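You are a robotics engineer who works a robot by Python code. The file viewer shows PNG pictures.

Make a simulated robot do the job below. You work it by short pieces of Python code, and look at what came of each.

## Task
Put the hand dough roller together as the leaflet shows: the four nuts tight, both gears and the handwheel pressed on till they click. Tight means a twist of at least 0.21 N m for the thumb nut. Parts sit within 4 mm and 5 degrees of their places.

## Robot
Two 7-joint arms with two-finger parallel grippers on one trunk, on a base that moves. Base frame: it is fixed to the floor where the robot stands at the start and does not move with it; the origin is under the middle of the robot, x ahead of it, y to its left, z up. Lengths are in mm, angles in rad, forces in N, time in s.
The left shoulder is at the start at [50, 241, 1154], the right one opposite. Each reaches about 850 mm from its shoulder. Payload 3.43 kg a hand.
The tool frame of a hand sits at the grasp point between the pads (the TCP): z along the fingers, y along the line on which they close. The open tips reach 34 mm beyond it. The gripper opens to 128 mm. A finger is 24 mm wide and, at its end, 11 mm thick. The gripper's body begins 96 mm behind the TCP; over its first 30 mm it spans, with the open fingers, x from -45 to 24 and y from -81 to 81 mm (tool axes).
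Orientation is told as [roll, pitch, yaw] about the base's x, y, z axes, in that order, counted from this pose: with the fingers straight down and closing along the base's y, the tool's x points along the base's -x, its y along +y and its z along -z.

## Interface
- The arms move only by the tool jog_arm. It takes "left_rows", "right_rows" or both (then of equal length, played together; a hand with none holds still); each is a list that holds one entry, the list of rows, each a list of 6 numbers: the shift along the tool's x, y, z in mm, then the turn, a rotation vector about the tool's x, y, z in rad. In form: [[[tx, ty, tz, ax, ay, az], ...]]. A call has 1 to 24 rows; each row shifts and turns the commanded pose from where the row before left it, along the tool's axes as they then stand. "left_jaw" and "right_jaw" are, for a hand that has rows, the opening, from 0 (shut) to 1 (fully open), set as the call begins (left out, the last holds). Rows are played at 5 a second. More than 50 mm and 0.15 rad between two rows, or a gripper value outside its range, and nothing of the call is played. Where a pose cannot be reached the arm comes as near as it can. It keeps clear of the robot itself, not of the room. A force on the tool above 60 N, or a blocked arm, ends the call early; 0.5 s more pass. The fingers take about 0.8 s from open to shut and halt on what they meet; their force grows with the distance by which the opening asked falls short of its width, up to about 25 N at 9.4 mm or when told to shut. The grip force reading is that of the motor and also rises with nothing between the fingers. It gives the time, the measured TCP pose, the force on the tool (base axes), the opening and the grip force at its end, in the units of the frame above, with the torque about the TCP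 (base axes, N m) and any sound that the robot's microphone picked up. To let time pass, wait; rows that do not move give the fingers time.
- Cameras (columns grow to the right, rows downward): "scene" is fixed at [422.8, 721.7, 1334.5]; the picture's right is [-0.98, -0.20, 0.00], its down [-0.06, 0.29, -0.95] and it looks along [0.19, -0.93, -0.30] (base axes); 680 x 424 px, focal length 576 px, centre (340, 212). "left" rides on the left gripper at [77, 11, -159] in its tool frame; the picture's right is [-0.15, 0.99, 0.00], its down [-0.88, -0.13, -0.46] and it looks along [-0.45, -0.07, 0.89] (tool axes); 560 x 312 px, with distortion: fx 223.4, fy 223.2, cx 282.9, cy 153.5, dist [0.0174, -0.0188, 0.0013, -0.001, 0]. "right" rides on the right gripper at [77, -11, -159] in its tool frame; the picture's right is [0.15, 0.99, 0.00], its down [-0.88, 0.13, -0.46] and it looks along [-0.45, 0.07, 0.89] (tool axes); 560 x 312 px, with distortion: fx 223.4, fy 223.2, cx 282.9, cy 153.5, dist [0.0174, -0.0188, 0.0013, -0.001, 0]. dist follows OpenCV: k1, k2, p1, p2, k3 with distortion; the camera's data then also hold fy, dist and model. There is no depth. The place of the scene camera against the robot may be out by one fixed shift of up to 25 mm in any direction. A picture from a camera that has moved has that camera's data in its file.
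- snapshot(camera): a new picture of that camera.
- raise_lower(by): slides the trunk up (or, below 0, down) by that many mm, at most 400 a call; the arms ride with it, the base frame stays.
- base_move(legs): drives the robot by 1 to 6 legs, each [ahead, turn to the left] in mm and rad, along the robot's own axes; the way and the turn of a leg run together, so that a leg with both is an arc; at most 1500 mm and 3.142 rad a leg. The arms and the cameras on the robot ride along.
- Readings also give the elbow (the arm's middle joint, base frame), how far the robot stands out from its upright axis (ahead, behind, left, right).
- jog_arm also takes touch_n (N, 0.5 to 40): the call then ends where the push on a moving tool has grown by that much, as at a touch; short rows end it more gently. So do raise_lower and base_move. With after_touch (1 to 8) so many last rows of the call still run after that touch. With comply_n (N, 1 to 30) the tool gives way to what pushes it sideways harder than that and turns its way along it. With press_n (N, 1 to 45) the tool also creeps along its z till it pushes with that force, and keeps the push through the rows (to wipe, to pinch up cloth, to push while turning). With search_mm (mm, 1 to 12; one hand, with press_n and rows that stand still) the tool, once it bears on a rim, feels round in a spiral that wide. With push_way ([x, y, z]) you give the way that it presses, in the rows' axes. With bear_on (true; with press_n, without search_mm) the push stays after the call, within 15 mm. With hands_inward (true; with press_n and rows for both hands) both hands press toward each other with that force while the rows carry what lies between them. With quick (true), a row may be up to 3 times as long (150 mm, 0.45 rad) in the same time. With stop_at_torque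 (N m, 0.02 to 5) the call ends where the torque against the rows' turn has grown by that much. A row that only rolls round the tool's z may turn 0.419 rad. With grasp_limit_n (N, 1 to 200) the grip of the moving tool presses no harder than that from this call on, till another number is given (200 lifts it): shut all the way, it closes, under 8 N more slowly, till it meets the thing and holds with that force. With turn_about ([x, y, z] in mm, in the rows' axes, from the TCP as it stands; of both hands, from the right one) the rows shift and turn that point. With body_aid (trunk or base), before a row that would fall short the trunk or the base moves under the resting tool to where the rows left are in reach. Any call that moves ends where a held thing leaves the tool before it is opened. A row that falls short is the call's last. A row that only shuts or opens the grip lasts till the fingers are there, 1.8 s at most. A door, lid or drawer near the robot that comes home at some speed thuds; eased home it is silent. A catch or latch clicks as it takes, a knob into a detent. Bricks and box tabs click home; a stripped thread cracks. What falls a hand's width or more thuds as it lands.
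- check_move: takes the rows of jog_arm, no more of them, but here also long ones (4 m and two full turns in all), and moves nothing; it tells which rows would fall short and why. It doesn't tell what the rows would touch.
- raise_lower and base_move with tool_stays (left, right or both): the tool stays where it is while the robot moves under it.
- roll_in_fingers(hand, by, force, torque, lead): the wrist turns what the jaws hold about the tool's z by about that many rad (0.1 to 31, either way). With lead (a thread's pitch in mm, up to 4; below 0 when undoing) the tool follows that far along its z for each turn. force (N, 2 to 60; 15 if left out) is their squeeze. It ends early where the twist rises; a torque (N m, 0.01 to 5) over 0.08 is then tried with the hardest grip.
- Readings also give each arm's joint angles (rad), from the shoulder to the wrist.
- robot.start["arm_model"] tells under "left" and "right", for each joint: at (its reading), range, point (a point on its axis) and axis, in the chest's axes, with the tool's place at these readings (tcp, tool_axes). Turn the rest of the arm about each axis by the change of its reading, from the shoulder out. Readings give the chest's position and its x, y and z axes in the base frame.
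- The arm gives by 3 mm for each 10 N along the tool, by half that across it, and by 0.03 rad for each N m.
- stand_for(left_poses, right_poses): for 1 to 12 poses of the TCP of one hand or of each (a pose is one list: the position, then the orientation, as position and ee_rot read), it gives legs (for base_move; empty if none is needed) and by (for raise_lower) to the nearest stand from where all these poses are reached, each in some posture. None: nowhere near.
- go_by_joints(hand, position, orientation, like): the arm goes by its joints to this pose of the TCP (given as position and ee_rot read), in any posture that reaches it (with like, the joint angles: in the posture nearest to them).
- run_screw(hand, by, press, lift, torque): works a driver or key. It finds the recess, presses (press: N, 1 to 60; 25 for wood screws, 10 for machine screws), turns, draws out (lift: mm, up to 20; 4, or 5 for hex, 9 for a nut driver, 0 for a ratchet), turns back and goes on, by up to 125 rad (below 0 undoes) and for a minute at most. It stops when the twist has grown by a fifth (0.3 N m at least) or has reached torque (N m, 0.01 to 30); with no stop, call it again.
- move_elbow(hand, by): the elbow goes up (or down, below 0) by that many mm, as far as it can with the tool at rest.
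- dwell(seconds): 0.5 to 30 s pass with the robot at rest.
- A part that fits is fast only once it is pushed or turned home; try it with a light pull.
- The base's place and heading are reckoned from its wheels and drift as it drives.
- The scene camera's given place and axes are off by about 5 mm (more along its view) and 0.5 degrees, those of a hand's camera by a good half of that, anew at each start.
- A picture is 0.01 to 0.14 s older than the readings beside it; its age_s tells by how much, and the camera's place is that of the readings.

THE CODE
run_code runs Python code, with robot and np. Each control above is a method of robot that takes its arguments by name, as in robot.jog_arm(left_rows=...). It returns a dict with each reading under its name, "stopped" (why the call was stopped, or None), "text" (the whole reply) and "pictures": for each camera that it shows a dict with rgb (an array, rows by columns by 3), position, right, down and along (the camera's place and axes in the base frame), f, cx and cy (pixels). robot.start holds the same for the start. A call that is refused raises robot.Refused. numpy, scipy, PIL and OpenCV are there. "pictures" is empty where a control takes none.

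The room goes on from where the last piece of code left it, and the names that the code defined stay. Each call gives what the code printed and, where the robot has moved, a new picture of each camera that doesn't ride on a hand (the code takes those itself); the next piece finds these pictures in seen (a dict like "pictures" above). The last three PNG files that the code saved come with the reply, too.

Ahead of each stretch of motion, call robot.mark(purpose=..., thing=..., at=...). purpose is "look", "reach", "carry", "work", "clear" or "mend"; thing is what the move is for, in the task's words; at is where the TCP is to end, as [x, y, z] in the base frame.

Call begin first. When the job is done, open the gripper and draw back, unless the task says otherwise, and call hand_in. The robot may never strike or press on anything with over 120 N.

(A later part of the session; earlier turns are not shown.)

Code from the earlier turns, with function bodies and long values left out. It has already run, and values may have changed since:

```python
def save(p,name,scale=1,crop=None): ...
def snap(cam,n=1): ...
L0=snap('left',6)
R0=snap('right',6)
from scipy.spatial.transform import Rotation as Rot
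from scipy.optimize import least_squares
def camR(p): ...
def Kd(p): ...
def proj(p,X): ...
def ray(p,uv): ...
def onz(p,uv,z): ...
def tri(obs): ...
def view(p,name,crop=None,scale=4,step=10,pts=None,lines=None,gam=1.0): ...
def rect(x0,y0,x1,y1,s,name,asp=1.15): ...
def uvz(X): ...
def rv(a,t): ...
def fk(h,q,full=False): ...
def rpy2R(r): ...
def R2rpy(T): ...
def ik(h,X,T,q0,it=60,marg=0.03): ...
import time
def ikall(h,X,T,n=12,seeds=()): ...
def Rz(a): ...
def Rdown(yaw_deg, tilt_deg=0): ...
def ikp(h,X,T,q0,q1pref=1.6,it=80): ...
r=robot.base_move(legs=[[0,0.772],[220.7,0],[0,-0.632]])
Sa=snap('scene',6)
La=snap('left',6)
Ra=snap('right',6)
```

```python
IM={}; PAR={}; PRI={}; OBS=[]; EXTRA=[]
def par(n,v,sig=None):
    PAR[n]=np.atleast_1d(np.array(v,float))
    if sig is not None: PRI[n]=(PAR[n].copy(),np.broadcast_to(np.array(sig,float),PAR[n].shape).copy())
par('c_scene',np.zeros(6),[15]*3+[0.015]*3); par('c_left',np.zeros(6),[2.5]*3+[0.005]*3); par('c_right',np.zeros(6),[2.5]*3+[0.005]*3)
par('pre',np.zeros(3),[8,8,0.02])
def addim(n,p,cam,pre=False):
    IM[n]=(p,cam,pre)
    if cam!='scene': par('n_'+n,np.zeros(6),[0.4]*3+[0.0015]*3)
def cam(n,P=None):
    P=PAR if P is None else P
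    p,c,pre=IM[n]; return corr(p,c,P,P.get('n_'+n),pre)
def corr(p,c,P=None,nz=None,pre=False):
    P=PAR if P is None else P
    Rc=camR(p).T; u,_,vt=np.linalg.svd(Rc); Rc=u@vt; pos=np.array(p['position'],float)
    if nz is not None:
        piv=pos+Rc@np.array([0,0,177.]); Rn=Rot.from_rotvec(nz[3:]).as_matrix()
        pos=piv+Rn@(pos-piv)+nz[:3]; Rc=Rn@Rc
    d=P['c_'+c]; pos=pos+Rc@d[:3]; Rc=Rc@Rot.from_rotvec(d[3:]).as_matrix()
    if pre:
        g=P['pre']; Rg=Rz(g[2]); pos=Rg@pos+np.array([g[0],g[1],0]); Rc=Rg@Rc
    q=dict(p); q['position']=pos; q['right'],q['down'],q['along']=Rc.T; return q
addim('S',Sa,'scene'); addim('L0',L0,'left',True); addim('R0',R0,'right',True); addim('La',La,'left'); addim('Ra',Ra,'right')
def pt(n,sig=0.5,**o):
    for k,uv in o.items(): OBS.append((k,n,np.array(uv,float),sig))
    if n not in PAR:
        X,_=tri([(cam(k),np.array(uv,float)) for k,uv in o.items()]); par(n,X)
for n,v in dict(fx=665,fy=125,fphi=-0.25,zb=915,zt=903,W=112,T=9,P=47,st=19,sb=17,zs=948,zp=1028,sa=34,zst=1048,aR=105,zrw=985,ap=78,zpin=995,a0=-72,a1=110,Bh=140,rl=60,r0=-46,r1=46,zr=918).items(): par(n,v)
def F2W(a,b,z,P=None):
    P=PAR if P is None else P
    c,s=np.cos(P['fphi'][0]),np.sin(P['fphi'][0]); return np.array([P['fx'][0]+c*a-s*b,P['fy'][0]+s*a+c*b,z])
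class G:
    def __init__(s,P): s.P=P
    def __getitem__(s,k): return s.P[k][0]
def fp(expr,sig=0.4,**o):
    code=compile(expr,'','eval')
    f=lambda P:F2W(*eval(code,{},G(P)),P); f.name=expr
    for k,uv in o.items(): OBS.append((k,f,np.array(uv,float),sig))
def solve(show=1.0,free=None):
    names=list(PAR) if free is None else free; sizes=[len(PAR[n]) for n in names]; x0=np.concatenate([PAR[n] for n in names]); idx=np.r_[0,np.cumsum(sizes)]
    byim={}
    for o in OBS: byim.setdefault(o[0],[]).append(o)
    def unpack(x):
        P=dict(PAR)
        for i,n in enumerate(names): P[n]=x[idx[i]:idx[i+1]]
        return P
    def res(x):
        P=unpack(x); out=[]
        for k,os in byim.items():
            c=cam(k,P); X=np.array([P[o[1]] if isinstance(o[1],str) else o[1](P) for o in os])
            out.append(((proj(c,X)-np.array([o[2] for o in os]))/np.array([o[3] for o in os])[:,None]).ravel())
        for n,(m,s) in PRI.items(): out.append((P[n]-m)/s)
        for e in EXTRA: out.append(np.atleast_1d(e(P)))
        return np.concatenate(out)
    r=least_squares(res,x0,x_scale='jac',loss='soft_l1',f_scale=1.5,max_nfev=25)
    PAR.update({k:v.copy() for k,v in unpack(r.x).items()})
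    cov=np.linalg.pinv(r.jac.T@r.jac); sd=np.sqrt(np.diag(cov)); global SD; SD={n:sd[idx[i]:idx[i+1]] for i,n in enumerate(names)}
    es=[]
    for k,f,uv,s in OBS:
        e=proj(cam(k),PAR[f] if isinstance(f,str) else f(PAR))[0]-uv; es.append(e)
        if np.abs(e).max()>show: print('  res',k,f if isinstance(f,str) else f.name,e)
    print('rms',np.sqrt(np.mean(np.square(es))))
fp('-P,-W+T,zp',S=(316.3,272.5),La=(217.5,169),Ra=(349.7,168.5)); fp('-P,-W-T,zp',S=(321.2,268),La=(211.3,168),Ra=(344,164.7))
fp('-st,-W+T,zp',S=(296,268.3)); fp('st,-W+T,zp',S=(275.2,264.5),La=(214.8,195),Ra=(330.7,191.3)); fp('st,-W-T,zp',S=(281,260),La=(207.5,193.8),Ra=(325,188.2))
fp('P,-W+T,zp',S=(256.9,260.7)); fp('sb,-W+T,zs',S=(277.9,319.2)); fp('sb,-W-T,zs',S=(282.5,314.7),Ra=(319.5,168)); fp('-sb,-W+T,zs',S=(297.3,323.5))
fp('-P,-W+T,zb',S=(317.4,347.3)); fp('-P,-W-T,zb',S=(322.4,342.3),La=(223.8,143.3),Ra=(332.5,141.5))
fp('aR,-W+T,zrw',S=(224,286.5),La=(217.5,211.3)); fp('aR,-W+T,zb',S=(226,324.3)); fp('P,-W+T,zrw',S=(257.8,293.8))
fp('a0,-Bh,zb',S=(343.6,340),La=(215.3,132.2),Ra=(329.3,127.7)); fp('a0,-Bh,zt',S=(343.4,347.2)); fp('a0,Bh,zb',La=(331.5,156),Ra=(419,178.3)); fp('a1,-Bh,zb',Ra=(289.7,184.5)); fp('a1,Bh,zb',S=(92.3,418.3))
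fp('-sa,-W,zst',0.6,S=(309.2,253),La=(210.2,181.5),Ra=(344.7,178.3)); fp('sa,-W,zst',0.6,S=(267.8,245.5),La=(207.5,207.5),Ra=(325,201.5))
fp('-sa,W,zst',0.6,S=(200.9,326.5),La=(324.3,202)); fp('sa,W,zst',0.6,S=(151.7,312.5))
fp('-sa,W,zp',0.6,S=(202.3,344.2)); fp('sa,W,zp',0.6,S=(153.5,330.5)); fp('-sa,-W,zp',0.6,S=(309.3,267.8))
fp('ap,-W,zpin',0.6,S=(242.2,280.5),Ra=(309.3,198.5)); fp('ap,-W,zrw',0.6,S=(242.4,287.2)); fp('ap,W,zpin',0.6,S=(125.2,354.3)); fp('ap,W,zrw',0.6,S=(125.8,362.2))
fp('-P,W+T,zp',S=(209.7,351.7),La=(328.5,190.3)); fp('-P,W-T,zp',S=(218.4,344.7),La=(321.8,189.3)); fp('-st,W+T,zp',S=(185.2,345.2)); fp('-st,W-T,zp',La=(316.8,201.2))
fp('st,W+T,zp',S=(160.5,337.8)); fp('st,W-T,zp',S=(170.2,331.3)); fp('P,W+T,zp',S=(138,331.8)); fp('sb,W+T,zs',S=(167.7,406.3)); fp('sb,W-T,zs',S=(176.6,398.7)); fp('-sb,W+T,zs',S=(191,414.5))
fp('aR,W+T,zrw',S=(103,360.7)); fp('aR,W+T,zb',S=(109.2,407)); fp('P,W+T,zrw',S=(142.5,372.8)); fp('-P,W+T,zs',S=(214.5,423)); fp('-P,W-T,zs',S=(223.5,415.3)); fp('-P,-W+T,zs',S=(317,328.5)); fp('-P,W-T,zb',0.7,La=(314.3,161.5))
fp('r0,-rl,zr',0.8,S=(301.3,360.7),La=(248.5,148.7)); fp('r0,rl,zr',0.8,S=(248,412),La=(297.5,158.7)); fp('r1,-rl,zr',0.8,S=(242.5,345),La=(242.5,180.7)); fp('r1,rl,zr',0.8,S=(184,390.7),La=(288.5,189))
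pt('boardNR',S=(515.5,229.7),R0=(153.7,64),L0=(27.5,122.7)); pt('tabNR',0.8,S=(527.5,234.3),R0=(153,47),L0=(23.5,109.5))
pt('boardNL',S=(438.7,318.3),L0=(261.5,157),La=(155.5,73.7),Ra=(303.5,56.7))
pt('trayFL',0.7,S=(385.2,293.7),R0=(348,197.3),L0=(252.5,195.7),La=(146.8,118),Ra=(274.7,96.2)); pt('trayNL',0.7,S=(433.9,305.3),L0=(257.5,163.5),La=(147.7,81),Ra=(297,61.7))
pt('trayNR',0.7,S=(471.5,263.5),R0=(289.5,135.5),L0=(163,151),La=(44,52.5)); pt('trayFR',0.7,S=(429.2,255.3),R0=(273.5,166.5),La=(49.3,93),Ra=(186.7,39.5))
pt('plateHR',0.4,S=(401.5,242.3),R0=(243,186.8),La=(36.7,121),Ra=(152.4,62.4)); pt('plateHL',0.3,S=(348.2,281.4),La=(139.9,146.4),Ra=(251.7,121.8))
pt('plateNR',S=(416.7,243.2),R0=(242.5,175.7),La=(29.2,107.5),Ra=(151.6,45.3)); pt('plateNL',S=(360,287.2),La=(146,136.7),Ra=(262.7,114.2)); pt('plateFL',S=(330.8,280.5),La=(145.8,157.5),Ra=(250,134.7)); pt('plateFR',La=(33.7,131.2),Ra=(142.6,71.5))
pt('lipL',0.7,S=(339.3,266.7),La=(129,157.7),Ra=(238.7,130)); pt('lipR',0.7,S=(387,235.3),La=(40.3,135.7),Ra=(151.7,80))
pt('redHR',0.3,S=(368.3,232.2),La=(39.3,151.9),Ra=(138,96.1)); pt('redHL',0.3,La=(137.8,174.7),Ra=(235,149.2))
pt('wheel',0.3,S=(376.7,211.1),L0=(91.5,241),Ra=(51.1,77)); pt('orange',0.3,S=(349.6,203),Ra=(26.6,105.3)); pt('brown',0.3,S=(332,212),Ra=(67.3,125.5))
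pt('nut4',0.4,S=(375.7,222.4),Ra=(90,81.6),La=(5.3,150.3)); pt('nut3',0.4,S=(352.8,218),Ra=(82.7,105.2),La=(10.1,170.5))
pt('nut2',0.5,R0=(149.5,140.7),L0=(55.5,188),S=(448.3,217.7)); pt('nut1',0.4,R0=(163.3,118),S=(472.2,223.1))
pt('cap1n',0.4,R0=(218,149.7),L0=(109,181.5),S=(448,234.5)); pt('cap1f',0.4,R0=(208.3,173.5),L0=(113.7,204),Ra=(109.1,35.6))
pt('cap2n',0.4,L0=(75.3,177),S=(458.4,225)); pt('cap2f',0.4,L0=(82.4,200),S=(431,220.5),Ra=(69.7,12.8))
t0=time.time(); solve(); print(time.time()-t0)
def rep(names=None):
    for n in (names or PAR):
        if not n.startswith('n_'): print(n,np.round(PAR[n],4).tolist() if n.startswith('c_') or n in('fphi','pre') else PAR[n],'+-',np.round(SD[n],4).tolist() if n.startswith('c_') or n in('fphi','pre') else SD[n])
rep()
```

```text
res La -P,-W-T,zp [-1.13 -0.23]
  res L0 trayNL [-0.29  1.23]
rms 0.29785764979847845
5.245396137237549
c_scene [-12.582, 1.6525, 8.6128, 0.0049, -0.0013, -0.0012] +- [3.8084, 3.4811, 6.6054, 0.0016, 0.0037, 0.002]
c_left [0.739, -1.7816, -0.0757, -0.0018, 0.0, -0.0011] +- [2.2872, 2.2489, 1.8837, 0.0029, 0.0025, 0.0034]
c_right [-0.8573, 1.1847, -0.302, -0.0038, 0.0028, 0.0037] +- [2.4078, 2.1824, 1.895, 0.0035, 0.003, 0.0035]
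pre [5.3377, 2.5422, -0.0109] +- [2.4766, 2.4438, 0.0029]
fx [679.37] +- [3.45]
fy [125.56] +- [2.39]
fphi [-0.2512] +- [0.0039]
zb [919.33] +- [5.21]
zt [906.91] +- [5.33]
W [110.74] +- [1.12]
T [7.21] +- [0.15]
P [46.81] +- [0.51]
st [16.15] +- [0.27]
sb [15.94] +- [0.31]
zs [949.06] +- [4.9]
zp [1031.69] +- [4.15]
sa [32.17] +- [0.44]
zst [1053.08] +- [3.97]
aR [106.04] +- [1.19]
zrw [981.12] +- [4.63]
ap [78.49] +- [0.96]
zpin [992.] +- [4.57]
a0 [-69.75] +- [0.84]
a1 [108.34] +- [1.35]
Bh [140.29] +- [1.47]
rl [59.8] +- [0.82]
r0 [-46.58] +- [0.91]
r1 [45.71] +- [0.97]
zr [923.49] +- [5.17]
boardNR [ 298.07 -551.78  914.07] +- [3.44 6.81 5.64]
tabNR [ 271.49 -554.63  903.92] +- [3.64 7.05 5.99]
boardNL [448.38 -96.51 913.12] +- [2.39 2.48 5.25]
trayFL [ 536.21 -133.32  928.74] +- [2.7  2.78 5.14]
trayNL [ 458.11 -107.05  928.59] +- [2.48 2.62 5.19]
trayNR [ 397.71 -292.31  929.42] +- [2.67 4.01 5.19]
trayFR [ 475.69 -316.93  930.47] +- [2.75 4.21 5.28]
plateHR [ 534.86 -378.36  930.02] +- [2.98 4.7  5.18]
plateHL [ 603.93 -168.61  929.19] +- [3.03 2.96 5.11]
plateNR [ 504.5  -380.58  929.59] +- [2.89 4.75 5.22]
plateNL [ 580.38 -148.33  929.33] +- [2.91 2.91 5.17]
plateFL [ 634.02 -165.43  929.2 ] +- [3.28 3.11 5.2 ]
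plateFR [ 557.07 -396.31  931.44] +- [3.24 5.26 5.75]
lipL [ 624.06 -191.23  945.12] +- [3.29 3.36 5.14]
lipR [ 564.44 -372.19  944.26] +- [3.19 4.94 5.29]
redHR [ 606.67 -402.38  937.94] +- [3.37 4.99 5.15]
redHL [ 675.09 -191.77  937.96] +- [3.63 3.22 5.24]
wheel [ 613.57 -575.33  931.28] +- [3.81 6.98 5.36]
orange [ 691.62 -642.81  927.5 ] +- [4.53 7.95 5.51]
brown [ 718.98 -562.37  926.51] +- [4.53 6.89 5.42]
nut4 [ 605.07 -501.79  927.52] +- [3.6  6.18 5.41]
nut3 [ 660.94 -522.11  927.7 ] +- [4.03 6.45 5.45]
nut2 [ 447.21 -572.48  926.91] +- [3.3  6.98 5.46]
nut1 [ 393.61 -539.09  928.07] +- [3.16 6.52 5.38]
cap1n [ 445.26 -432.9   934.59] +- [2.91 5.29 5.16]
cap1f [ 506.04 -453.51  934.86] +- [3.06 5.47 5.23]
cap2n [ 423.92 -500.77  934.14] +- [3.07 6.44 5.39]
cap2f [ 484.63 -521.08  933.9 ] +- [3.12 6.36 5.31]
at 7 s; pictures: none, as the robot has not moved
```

```python
LAST={'r':r}
def meas(h,r=None):
    r=r or LAST['r']; return np.array(r[h+'_position'],float),rpy2R(r[h+'_ee_rot'])
CMD={h:meas(h) for h in ('left','right')}
def slerp(T0,T1,s): return Rot.from_rotvec(Rot.from_matrix(T1@T0.T).as_rotvec()*s).as_matrix()@T0
def ang(T0,T1): return np.linalg.norm(Rot.from_matrix(T1@T0.T).as_rotvec())
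def plan(start,wps,v=46,w=0.135,acc=0.4,blend=40,vend=None,n=None):
    # wps: list of (X,T[,blend]); returns list of poses, one for each row
    Ws=[start]+[(np.array(p[0],float),p[1]) for p in wps]; B=[0]+[(p[2] if len(p)>2 else blend) for p in wps]
    L=[max(np.linalg.norm(Ws[i+1][0]-Ws[i][0]),ang(Ws[i][1],Ws[i+1][1])*v/w,1e-6) for i in range(len(Ws)-1)]
    seg=lambda i,s:(Ws[i][0]+(Ws[i+1][0]-Ws[i][0])*s,slerp(Ws[i][1],Ws[i+1][1],s))
    D=[]; s0=0
    for i in range(len(L)):
        last=i==len(L)-1
        b=0 if last else min(B[i+1],L[i]*(1-s0),L[i+1]*0.5 if i+1<len(L)-1 else L[i+1]*0.9)
        s1=1-b/L[i]
        for s in np.linspace(s0,s1,max(2,int(L[i]*(s1-s0)/3))): D.append(seg(i,s))
        if not last:
            s0=b/L[i+1]
            if b>0:
                for t in np.linspace(0,1,20)[1:-1]:
                    A=seg(i,s1+(1-s1)*t); Bq=seg(i+1,s0*t); D.append((A[0]+(Bq[0]-A[0])*t,slerp(A[1],Bq[1],t)))
    ds=np.array([max(np.linalg.norm(D[i+1][0]-D[i][0])/v,ang(D[i][1],D[i+1][1])/w) for i in range(len(D)-1)])+1e-9
    S=np.r_[0,np.cumsum(ds)]; tot=S[-1]
    prof=lambda N:np.minimum(1,np.minimum(acc*(np.arange(N)+0.8),(vend or acc*0.6)+acc*(np.arange(N)[::-1])))
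    N=1
    while prof(N).sum()<tot: N+=1
    if n: N=max(N,n)
    p=prof(N); ss=np.cumsum(p)/p.sum()*tot; out=[]
    for s in ss:
        i=min(np.searchsorted(S,s-1e-9)-1,len(ds)-1); i=max(i,0); t=min(1,(s-S[i])/ds[i])
        out.append((D[i][0]+(D[i+1][0]-D[i][0])*t,slerp(D[i][1],D[i+1][1],t)))
    out[-1]=Ws[-1]
    return out
def torows(start,poses):
    rows=[]; X,T=start
    for X1,T1 in poses:
        rows.append([float(a) for a in np.r_[T.T@(X1-X),Rot.from_matrix(T.T@T1).as_rotvec()]]); X,T=X1,T1
    return rows
def brief(r,h):
    X,T=meas(h,r); e=X-CMD[h][0]; a=Rot.from_matrix(T@CMD[h][1].T).as_rotvec()
    print(f"t={r['clock']} {h} pos {X} rpy(deg) {np.degrees(R2rpy(T))} err {e} {np.degrees(a)} F {np.array(r[h+'_contact_force'])} M {np.array(r[h+'_moment'])} w {r[h+'_width']} g {r[h+'_grip_force']}\n   q {np.array(r[h+'_joint angles'])} elbow {r[h+'_elbow']} chest z {r['chest position'][2]} stop: {r['stopped']}")
    known=('clock','left_','right_','trunk travel','robot x','stands out','chest ')
    ex=[l for l in r['text'].split('\n') if not l.startswith(known)]
    if ex: print('   >>',' | '.join(ex))
def jog(h,rows,jaw=None,**kw):
    a={h+'_rows':[rows]}
    if jaw is not None: a[h+'_jaw']=float(np.clip(jaw/128.,0,1))
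    r=robot.jog_arm(**a,**kw); LAST['r']=r; return r
def move(h,wps,jaw=None,v=46,w=0.135,acc=0.4,blend=40,vend=None,n=None,hold=0,quiet=False,**kw):
    poses=plan(CMD[h],wps,v,w,acc,blend,vend,n); poses+= [poses[-1]]*hold
    k=-(-len(poses)//24); per=-(-len(poses)//k)
    for i in range(0,len(poses),per):
        ch=poses[i:i+per]; r=jog(h,torows(CMD[h],ch),jaw if i==0 else None,**kw); CMD[h]=ch[-1]
        if r['stopped']: break
    if not quiet or r['stopped']: brief(r,h)
    if r['stopped']: CMD[h]=meas(h)
    return r
def check(h,wps,start=None,**kw):
    poses=plan(start or CMD[h],wps,**kw); rows=torows(CMD[h],poses)
    if len(rows)>24:
        idx=np.linspace(0,len(poses)-1,24).round().astype(int); rows=torows(CMD[h],[poses[i] for i in idx])
    r=robot.check_move(**{h+'_rows':[rows]}); print(len(poses),'rows:',r['text']); return r
def chest(r=None):
    r=r or LAST['r']; return np.array(r['chest position']),np.array(r['chest axes']).T
def ikw(h,X,T,q0,q1=1.6):
    c,A=chest(); q,e,a,P=ikp(h,A.T@(np.array(X)-c),A.T@T,q0,q1); return q,e,a,P@A.T+c
def fkw(h,q):
    c,A=chest(); x,t,P,_=fk(h,q,True); return A@x+c,A@t,P@A.T+c
LP=(np.array([450,400,1280.]),Rdown(0,12))
check('left',[LP]); print(ikw('left',*LP,r['left_joint angles'],2.2))
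qB=np.array([1.6,1.4,-1.6,2.2,1.57,-1.57,-0.5])
q,e,a,P=ikw('right',[467,-212,1070],Rdown(72),qB); print(q,e,a,P[3])
q0=np.array(r['right_joint angles'])
for s in np.linspace(0,1,11):
    x,t,P=fkw('right',q0+(q-q0)*s); print(round(s,1),x,t[:,2],P[3],P[5])
```

```text
8 rows: every row is in reach
(array([ 2.43,  0.89, -1.46,  1.97, -0.9 ,  1.92, -2.02]), np.float64(3.1776437161565096e-14), np.float64(2.84004333832274e-16), array([[ 192.85,  336.39, 1209.22],
       [ 185.2 ,  400.33, 1209.23],
       [ 214.47,  476.61, 1253.78],
       [ 292.56,  642.99, 1370.81],
       [ 333.8 ,  572.45, 1425.13],
       [ 400.94,  399.98, 1510.87],
       [ 412.44,  400.  , 1457.09]]))
[ 1.56  1.75 -1.17  2.33  1.85 -1.85 -0.53] 1.797546735911271e-13 8.207609165983534e-17 [ 240.83 -389.03 1217.23]
0.0 [ 503.18 -126.51 1242.27] [-0. -0. -1.] [ 286.75 -319.79 1399.75] [ 503.26 -126.48 1478.27]
0.1 [ 513.67  -51.63 1258.09] [ 0.09  0.45 -0.89] [ 262.23 -332.65 1386.7 ] [ 492.53 -157.29 1468.06]
0.2 [ 536.12   -1.09 1316.54] [ 0.23  0.78 -0.58] [ 241.63 -344.44 1369.71] [ 482.31 -185.17 1454.05]
0.3 [ 572.01    1.22 1393.11] [ 0.42  0.89 -0.18] [ 225.52 -354.99 1349.75] [ 473.43 -208.73 1436.67]
0.4 [ 616.84  -48.13 1451.03] [0.64 0.76 0.15] [ 214.29 -364.16 1327.89] [ 466.62 -226.89 1416.73]
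0.5 [ 661.05 -128.49 1458.52] [0.84 0.47 0.27] [ 208.08 -371.88 1305.28] [ 462.28 -238.95 1395.38]
0.6 [ 691.08 -205.39 1404.83] [0.98 0.17 0.13] [ 206.78 -378.1  1283.04] [ 460.44 -244.64 1373.86]
0.7 [ 691.8  -249.39 1305.59] [ 0.98 -0.02 -0.2 ] [ 210.05 -382.85 1262.23] [ 460.75 -244.12 1353.38]
0.8 [ 651.87 -252.19 1194.75] [ 0.8  -0.06 -0.59] [ 217.34 -386.17 1243.83] [ 462.54 -237.89 1334.89]
0.9 [ 571.4  -229.96 1108.44] [ 0.45 -0.01 -0.89] [ 227.89 -388.18 1228.63] [ 464.94 -226.82 1319.03]
1.0 [ 466.98 -211.99 1070.02] [-0. -0. -1.] [ 240.83 -389.03 1217.23] [ 467.05 -211.98 1306.02]
at 7 s; pictures: scene
```

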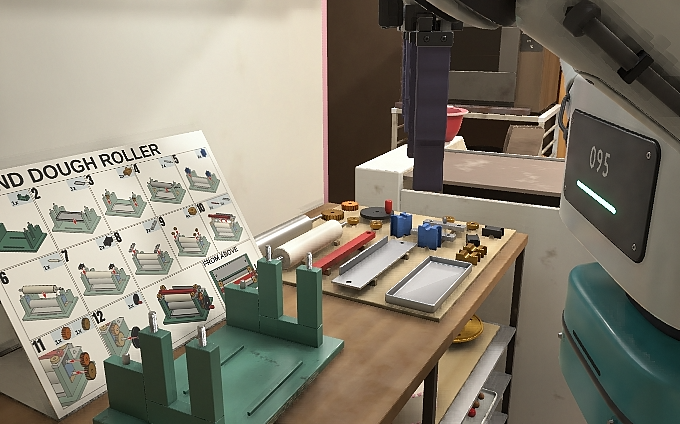

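```python
LP=(np.array([455,370,1280.]),Rdown(0,12))
robot.mark(purpose='clear',thing='left hand out of the way of the roller frame',at=LP[0].tolist())
r=move('left',[LP])
def gbj(h,X,T,like=None):
    kw={} if like is None else dict(like=[float(a) for a in like])
    r=robot.go_by_joints(hand=h,position=[float(a) for a in X],orientation=[float(a) for a in R2rpy(T)],**kw)
    LAST['r']=r; CMD[h]=(np.array(X,float),T); brief(r,h); return r
robot.mark(purpose='reach',thing='tray',at=[467,-212,1060])
try:
    r=gbj('right',[467,-212,1060],Rdown(72),q)
except robot.Refused as e: print('refused',e)
Rb=snap('right',6); Lb=snap('left',6); view(Rb,'r.png',None,3,step=20)
```

```text
t=8.9 left pos [ 453.9  369.9 1279.8] rpy(deg) [ -0.23 -12.15   0.06] err [-1.1 -0.1 -0.2] [-0.22 -0.15  0.01] F [-0.4 -0.2 -0.3] M [0.01 0.   0.03] w 128.1 g 0.0
   q [ 2.41  0.81 -1.44  1.96 -0.9   1.89 -1.95] elbow [308.5, 626.9, 1380.5] chest z 1209.4 stop: None
   >> left joints allow a turn about the tool's z of: [1.047, -5.236]
t=14.2 right pos [ 467.4 -211.4 1060.8] rpy(deg) [ 0.   -0.06 72.02] err [0.4 0.6 0.8] [ 0.05 -0.02  0.02] F [-0.1 -0.3 -0.8] M [ 0.02  0.   -0.01] w 127.8 g 0.0
   q [ 1.42  1.78 -1.07  2.34  1.84 -1.8  -0.54] elbow [234.1, -390.4, 1222.8] chest z 1206.8 stop: None
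at 14 s; pictures: scene, r.png
```

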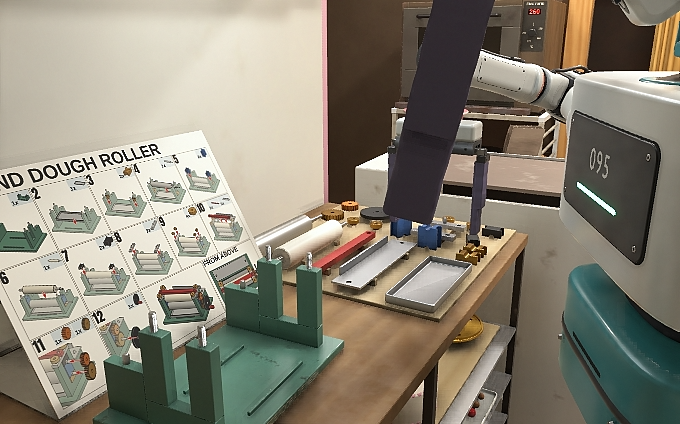

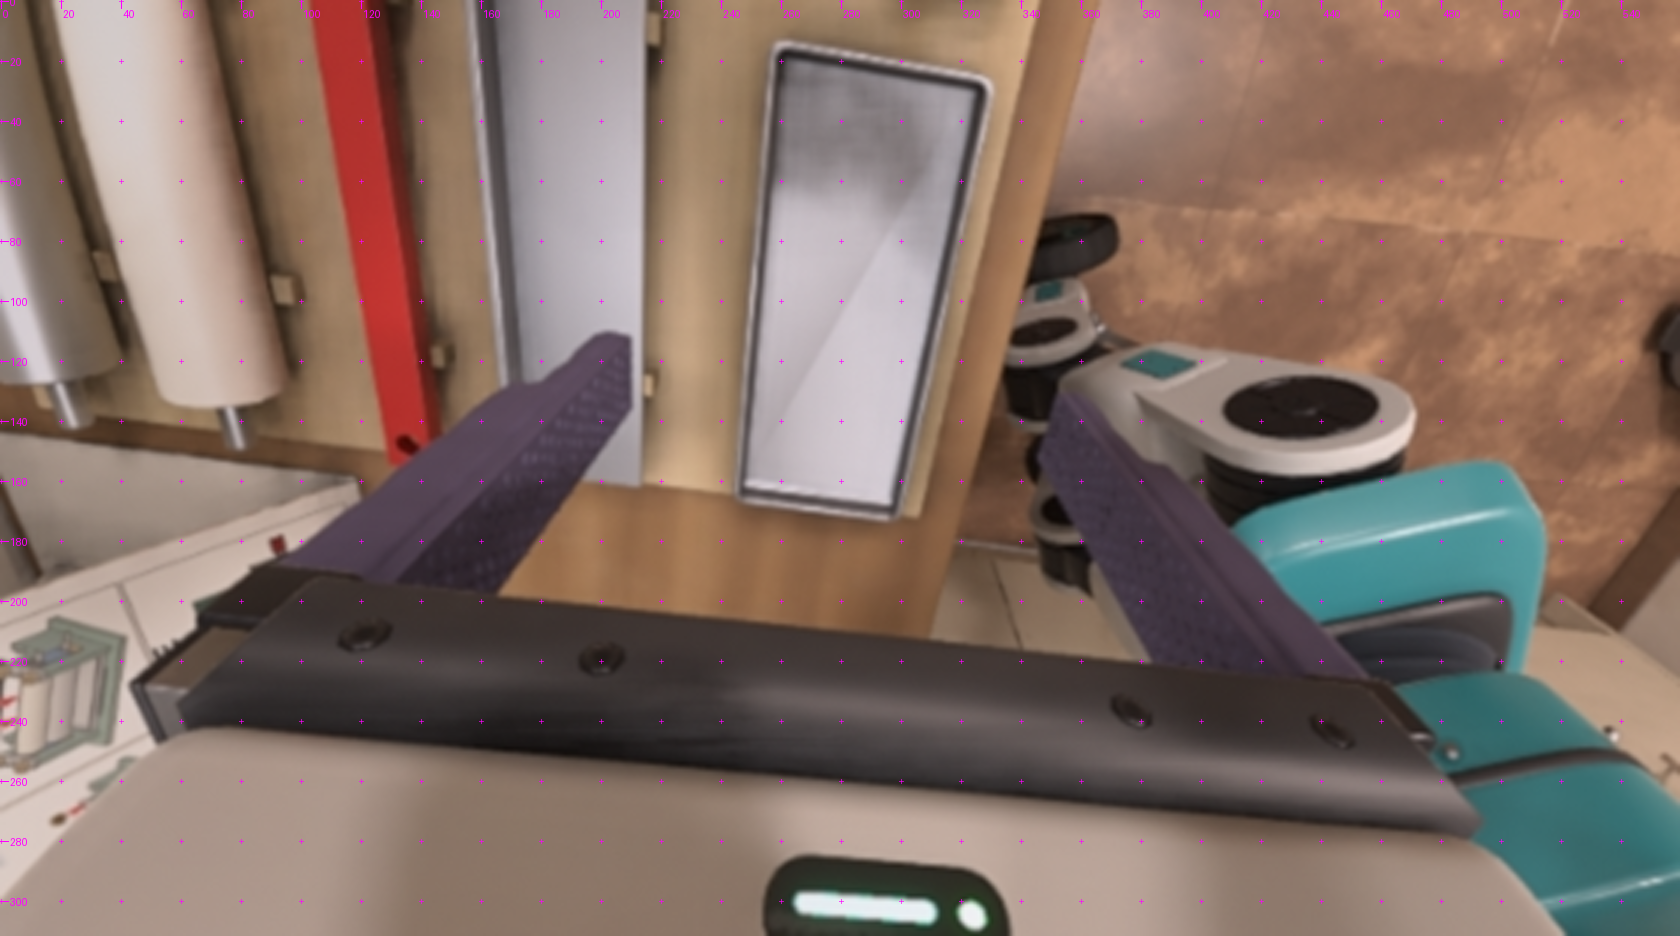

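```python
Sb=snap('scene',6)
view(Rb,'a.png',(190,0,380,185),7); view(Rb,'b.png',(0,100,170,170),8); view(Sb,'c.png',(420,100,520,260),7)
```

```text
at 14 s; pictures: a.png, b.png, c.png
```

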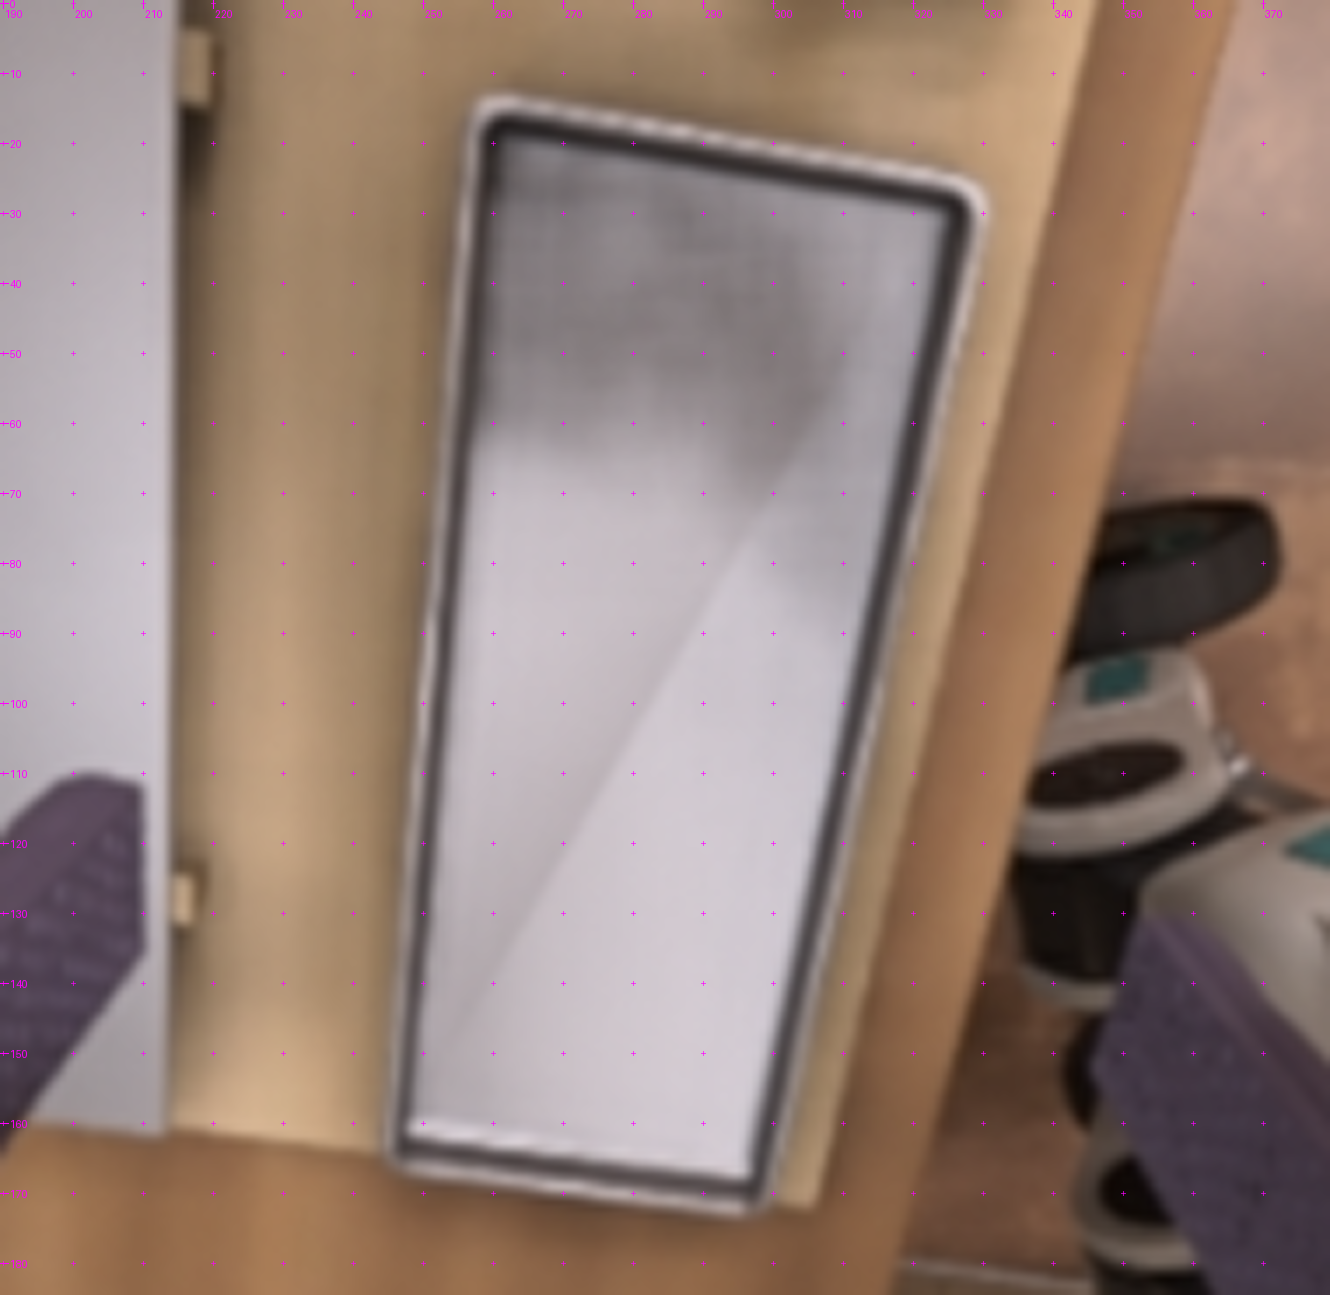

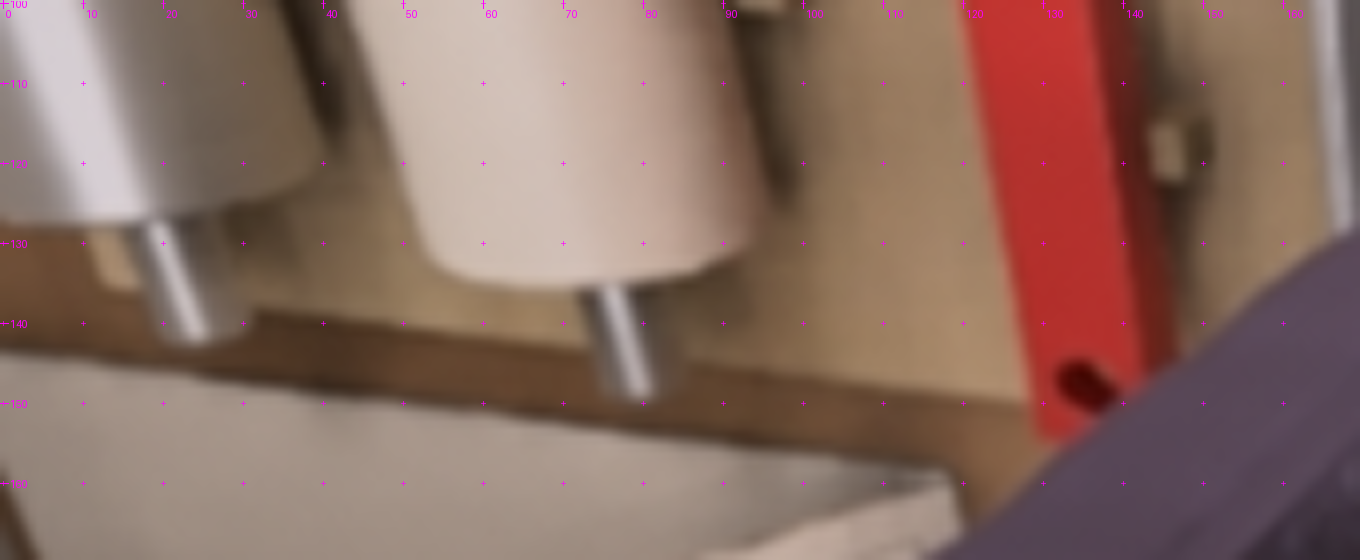

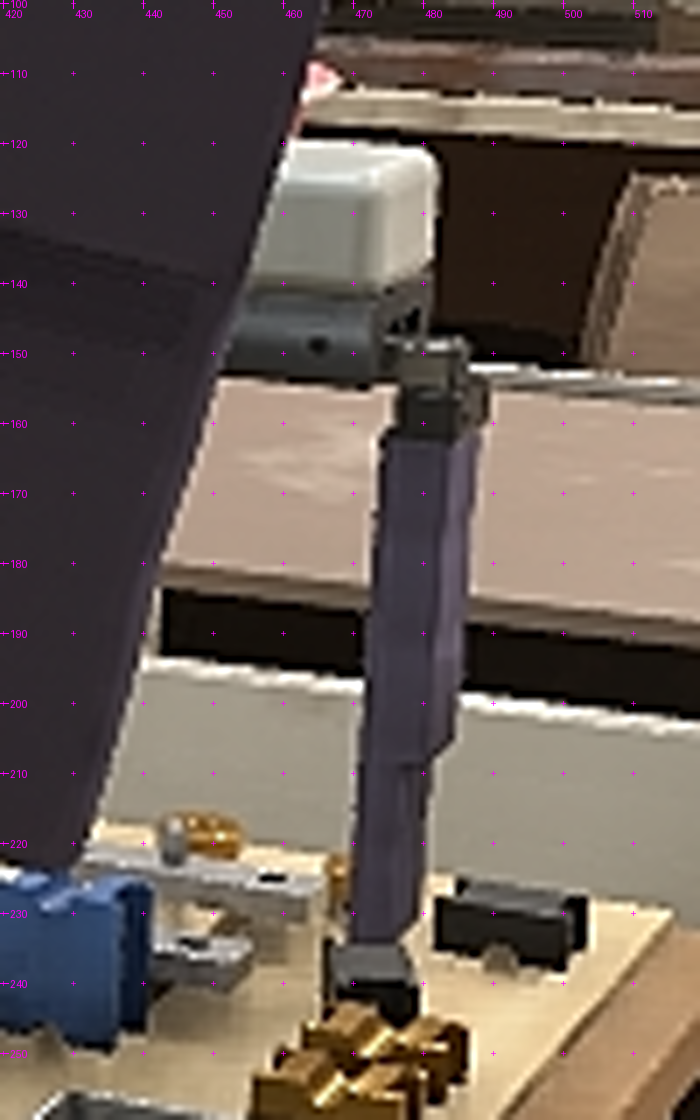

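```python
def he(p,X,T): return T.T@(p['position']-X), camR(p)@T
X,T=meas('right'); tR,RR=he(Rb,X,T); print(tR,np.round(RR,4))
X,T=meas('left'); tL,RL=he(Lb,X,T); print(tL,np.round(RL,4))
def toolcam(p,t,Rm):
    q=dict(p); q['position']=t; q['right'],q['down'],q['along']=Rm; return q
IM['TR']=(toolcam(Rb,tR,RR),'right',False); IM['TL']=(toolcam(La,tL,RL),'left',False)
par('tip',[12,64,34],[0.7,0.5,0.5])
def tp(im,sx,sy,uv,sig=0.5):
    f=lambda P:P['tip']*np.array([sx,sy,1]); f.name=f'tip{sx}{sy}'; OBS.append((im,f,np.array(uv,float),sig))
print(proj(cam('TR'),[[12,-64,34],[-12,-64,34],[12,64,34],[-12,64,34]])); print(proj(cam('TL'),[[12,-64,34],[-12,-64,34],[12,64,34],[-12,64,34]]))
addim('Rb',Rb,'right')
pt('trayNR',0.7,Rb=(329.3,26.2)); pt('trayFR',0.7,Rb=(257.8,13.8)); pt('trayFL',0.7,Rb=(245.3,166.2)); pt('trayNL',0.7,Rb=(299,172.7)); pt('boardNL',Rb=(306,172.4)); pt('plateNL',Rb=(213.4,161.8)); pt('redHL',0.4,Rb=(135.5,148))
solve(); rep(['c_scene','c_left','c_right','fx','fy','fphi','zb','W','boardNL','trayNR','trayFR','trayFL','trayNL'])
print(proj(cam('TR'),[[12,-64,34],[-12,-64,34],[12,64,34],[-12,64,34]]))
tips=[[12,-64,34],[-12,-64,34],[12,64,34],[-12,64,34]]
view(cam('TR'),'a.png',(170,95,390,175),7,pts=tips); view(cam('TL'),'b.png',(170,95,390,175),7,pts=tips)
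X,T=meas('right'); view(corr(Sb,'scene'),'c.png',(440,190,510,250),12,pts=[X+T@np.array(t) for t in tips])
```

```text
[  78.47   -9.43 -158.38] [[ 0.15  0.99  0.  ]
 [-0.88  0.13 -0.46]
 [-0.45  0.07  0.89]]
[  78.17   12.66 -158.02] [[-0.15  0.99  0.  ]
 [-0.88 -0.13 -0.45]
 [-0.45 -0.07  0.89]]
[[210.89 110.62]
 [210.95 135.51]
 [351.25 129.97]
 [344.27 152.83]]
[[210.74 134.28]
 [217.96 157.03]
 [351.14 114.84]
 [351.35 139.53]]
  res La -P,-W-T,zp [-1.16 -0.23]
  res L0 trayNL [-0.19  1.35]
  res R0 trayFR [-1.12  0.68]
rms 0.30359189564500166
c_scene [-10.5725, -1.5002, 16.2807, 0.0049, -0.0007, -0.0011] +- [3.3908, 2.7135, 4.5214, 0.0016, 0.0034, 0.002]
c_left [-1.3584, -1.8515, -0.1197, -0.0018, -0.0007, -0.0005] +- [1.9245, 1.8848, 1.8375, 0.0027, 0.0025, 0.0032]
c_right [0.0955, 1.0026, -0.3176, -0.0031, 0.003, 0.0045] +- [1.2111, 1.5925, 1.7555, 0.0031, 0.0028, 0.0033]
fx [675.95] +- [1.59]
fy [123.51] +- [1.84]
fphi [-0.2517] +- [0.0037]
zb [924.59] +- [3.04]
W [109.52] +- [0.6]
boardNL [447.14 -95.68 918.85] +- [1.08 1.21 2.94]
trayNR [ 397.59 -290.62  933.76] +- [1.29 1.2  3.09]
trayFR [ 474.02 -315.22  934.77] +- [1.12 1.21 3.23]
trayFL [ 534.1  -132.15  934.21] +- [1.03 1.18 2.99]
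trayNL [ 457.15 -106.36  933.85] +- [1.15 1.26 2.95]
[[209.73 111.04]
 [209.86 135.91]
 [350.13 130.28]
 [343.23 153.13]]
at 14 s; pictures: a.png, b.png, c.png
```

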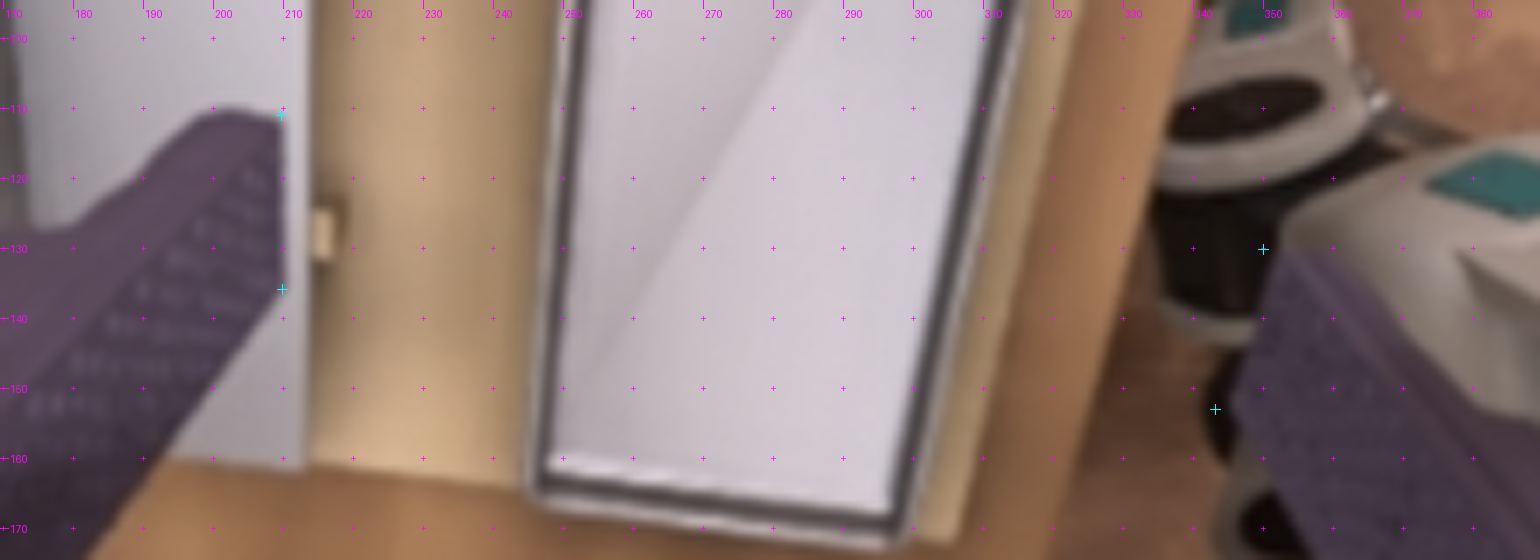

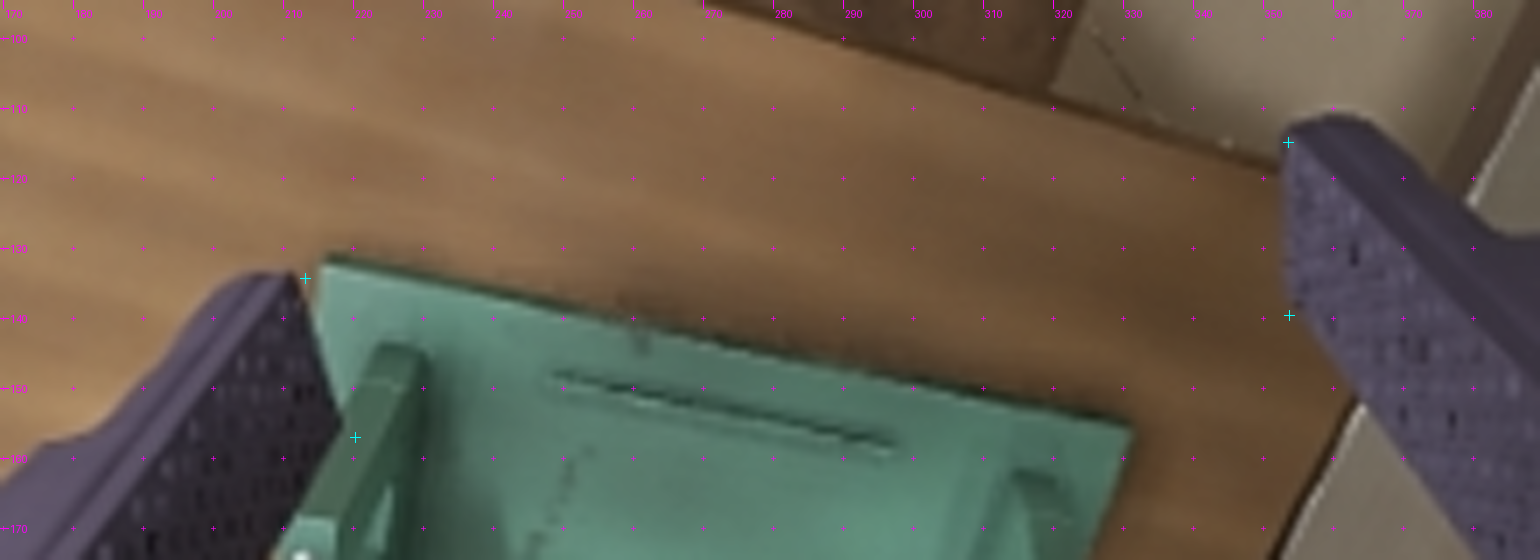

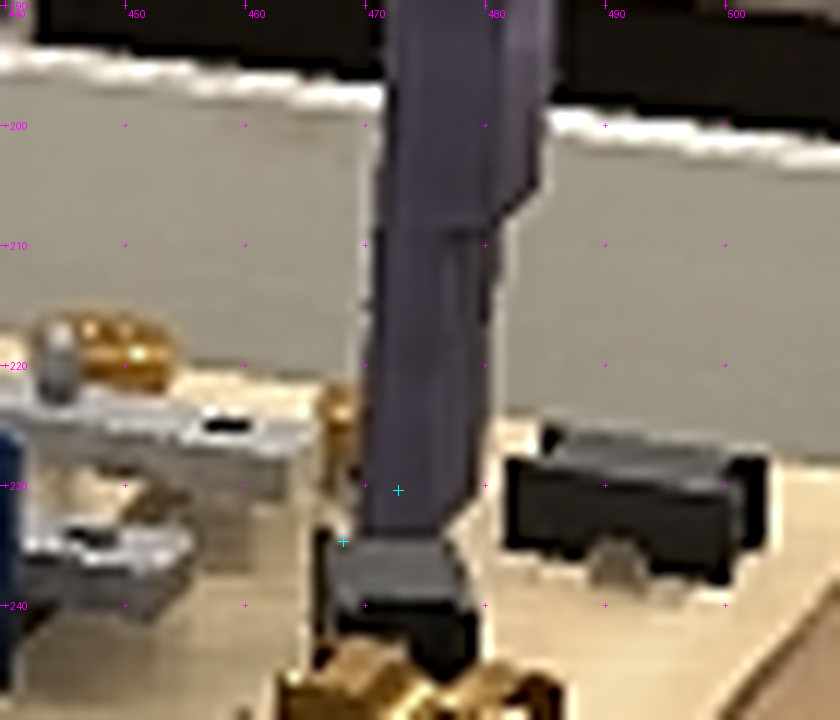

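```python
np.set_printoptions(precision=3)
st=robot.start
for p,X,rp in [(L0,st['left_position'],st['left_ee_rot']),(La,[468.2,164.0,1240.7],[-0.002,0,0.119]),(Lb,LAST['r']['left_position'],LAST['r']['left_ee_rot']),(R0,st['right_position'],st['right_ee_rot']),(Ra,[503.8,-127.6,1242.4],[0.001,0,0.118]),(Rb,LAST['r']['right_position'],LAST['r']['right_ee_rot'])]:
    t,Rm=he(p,np.array(X),rpy2R(rp)); print(t,Rm.ravel())
for i in range(3): print(robot.snapshot(camera='right')['pictures']['right']['position'])
print(LAST['r']['pictures'].keys())
for k,p in LAST['r']['pictures'].items(): print(k,p['position'])
print(fkw('right',LAST['r']['right_joint angles'])[0],LAST['r']['right_position'])
np.set_printoptions(precision=2)
```

```text
[  77.245   11.149 -157.069] [-0.147  0.989 -0.003 -0.88  -0.132 -0.456 -0.452 -0.064  0.89 ]
[  77.1     11.017 -158.022] [-0.144  0.99  -0.001 -0.88  -0.129 -0.457 -0.452 -0.065  0.89 ]
[  78.169   12.655 -158.024] [-0.147  0.989  0.002 -0.881 -0.13  -0.455 -0.449 -0.069  0.891]
[  80.138  -10.358 -158.82 ] [ 0.144  0.99  -0.001 -0.88   0.128 -0.457 -0.452  0.067  0.889]
[  78.292   -9.594 -157.21 ] [ 0.148  0.989 -0.    -0.881  0.131 -0.454 -0.449  0.067  0.891]
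[  78.47    -9.431 -158.379] [ 0.146  0.989  0.    -0.881  0.13  -0.456 -0.451  0.066  0.89 ]
[ 452.1 -289.1 1219.1]
[ 452.1 -289.1 1219.1]
[ 452.1 -289.1 1219.1]
dict_keys([])
[ 465.333 -212.083 1060.067] [467.4, -211.4, 1060.8]
at 14 s; pictures: none, as the robot has not moved
```

```python
def ortho(M): u,_,vt=np.linalg.svd(M); return u@vt
HE={'right':(np.array([79.0,-9.8,-158.1]),ortho(np.array([[0.146,0.9893,0],[-0.8807,0.1297,-0.4557],[-0.4507,0.0667,0.890]]))),
    'left':(np.array([77.5,11.6,-157.7]),ortho(np.array([[-0.146,0.9893,0],[-0.8803,-0.1303,-0.456],[-0.451,-0.066,0.8903]])))}
def repose(p,h,ests):
    t,Rm=HE[h]; Tp=ortho(camR(p).T@Rm); Xp=p['position']-Tp@t
    Xs=[Xp]+[np.array(e[0],float) for e in ests]; Ts=[Tp]+[e[1] for e in ests]
    X=np.mean(Xs,0); T=ortho(np.mean(Ts,0)); q=dict(p); q['position']=X+T@t; q['right'],q['down'],q['along']=Rm@T.T; q['tcp']=(X,T); return q
for n,p,h,X,rp in [('L0',L0,'left',st['left_position'],st['left_ee_rot']),('La',La,'left',[468.2,164.0,1240.7],[-0.002,0,0.119]),('R0',R0,'right',st['right_position'],st['right_ee_rot']),('Ra',Ra,'right',[503.8,-127.6,1242.4],[0.001,0,0.118]),('Rb',Rb,'right',LAST['r']['right_position'],LAST['r']['right_ee_rot'])]:
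    IM[n]=(repose(p,h,[(X,rpy2R(rp))]),h,IM[n][2]); PRI['n_'+n]=(np.zeros(6),np.array([0.55]*3+[0.0012]*3))
IM['TR']=(toolcam(Rb,*HE['right']),'right',False); IM['TL']=(toolcam(La,*HE['left']),'left',False)
def shot(n,h='right',add=True,usecmd=True,k=5):
    p=snap(h,k); ests=[meas(h)]
    if usecmd: ests.append(CMD[h])
    q=repose(p,h,ests); IM[n]=(q,h,False)
    if add: par('n_'+n,np.zeros(6),[0.5]*3+[0.0012]*3)
    return cam(n)
tp('TR',1,-1,(210,111.5)); tp('TR',-1,-1,(210.3,135.6)); tp('TR',1,1,(352.3,130.5)); tp('TR',-1,1,(345.7,152.7))
tp('TL',1,-1,(211.2,133.3)); tp('TL',-1,-1,(218.3,155.3)); tp('TL',1,1,(353,113)); tp('TL',-1,1,(353.3,137.5),0.8)
Xb,Tb=IM['Rb'][0]['tcp']
for sx,uv in ((-1,(469.3,234.3)),):
    f=(lambda P,sx=sx:Xb+P['n_Rb'][:3]+Tb@(P['tip']*np.array([sx,1,1]))); f.name='tipS'; OBS.append(('S',f,np.array(uv),0.6))
solve(); rep(['c_scene','c_left','c_right','tip','fx','fy','fphi','zb','zt','W','T','zp','r0','r1','zr','boardNL','boardNR','trayNR','trayFR','trayFL','trayNL'])
c=cam('Rb')
for z in (932,934,936): print(onz(c,[(329.9,25.3),(257,12.6),(244.7,166.7),(299.5,173.6)],z))
print(onz(cam('S'),[(385,301.3),(433.7,312.5)],919))
```

```text
res La -P,-W-T,zp [-1.16 -0.16]
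  res L0 trayNL [-0.34  1.32]
  res L0 trayNR [-0.36  1.02]
rms 0.297894399455598
c_scene [-13.4067, -0.4128, 13.4339, 0.005, 0.0009, -0.001] +- [2.0789, 1.5827, 2.3435, 0.0016, 0.0023, 0.0018]
c_left [-0.1087, -1.2922, -0.2072, -0.0029, 0.0004, 0.0006] +- [0.4853, 0.6271, 1.1833, 0.0025, 0.0019, 0.0019]
c_right [-1.0772, 1.5891, 0.3588, -0.0029, 0.0041, 0.0057] +- [0.5991, 0.6301, 1.062, 0.0025, 0.0023, 0.0021]
tip [11.65 64.57 34.  ] +- [0.19 0.34 0.49]
fx [677.97] +- [0.97]
fy [124.49] +- [0.76]
fphi [-0.2529] +- [0.0024]
zb [923.03] +- [1.3]
zt [910.69] +- [1.4]
W [109.97] +- [0.35]
T [7.15] +- [0.13]
zp [1034.49] +- [1.08]
r0 [-46.27] +- [0.78]
r1 [45.31] +- [0.86]
zr [927.14] +- [1.36]
boardNL [448.   -95.1  917.36] +- [0.74 0.75 1.28]
boardNR [ 298.42 -546.44  918.33] +- [1.37 2.2  2.03]
trayNR [ 398.08 -290.6   932.29] +- [0.9  0.96 1.51]
trayFR [ 474.72 -315.34  933.44] +- [0.87 1.   1.67]
trayFL [ 535.21 -131.9   932.72] +- [0.85 0.91 1.43]
trayNL [ 458.04 -105.82  932.42] +- [0.86 0.89 1.41]
[[ 397.81 -291.54  932.  ]
 [ 475.17 -316.98  932.  ]
 [ 536.63 -129.89  932.  ]
 [ 457.91 -103.65  932.  ]]
[[ 398.2  -291.52  934.  ]
 [ 475.02 -316.78  934.  ]
 [ 536.05 -131.    934.  ]
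 [ 457.88 -104.93  934.  ]]
[[ 398.58 -291.5   936.  ]
 [ 474.87 -316.58  936.  ]
 [ 535.47 -132.1   936.  ]
 [ 457.85 -106.22  936.  ]]
[[ 535.73 -132.75  919.  ]
 [ 456.8  -108.95  919.  ]]
at 14 s; pictures: none, as the robot has not moved
```

```python
robot.mark(purpose='reach',thing='tray',at=[466.8,-211.1,958])
r=move('right',[([466.8,-211.1,958],Rdown(71.9))],jaw=100,v=30)
c=shot('Rc'); Sc=snap('scene',5); view(c,'a.png',(150,0,410,230),5); view(corr(Sc,'scene'),'b.png',(370,200,500,325),9)
```

```text
t=15.7 right pos [ 467.7 -211.4  956.9] rpy(deg) [ 0.11 -0.06 72.02] err [ 0.9 -0.3 -1.1] [0.09 0.09 0.12] F [ 0.1 -0.2  0.9] M [ 0.03 -0.02  0.01] w 99.8 g 0.0
   q [ 1.26  1.81 -1.36  2.39  1.56 -1.46 -0.56] elbow [229.5, -389.4, 1227.1] chest z 1206.6 stop: None
   >> right joints allow a turn about the tool's z of: [3.491, -2.443]
at 16 s; pictures: scene, a.png, b.png
```

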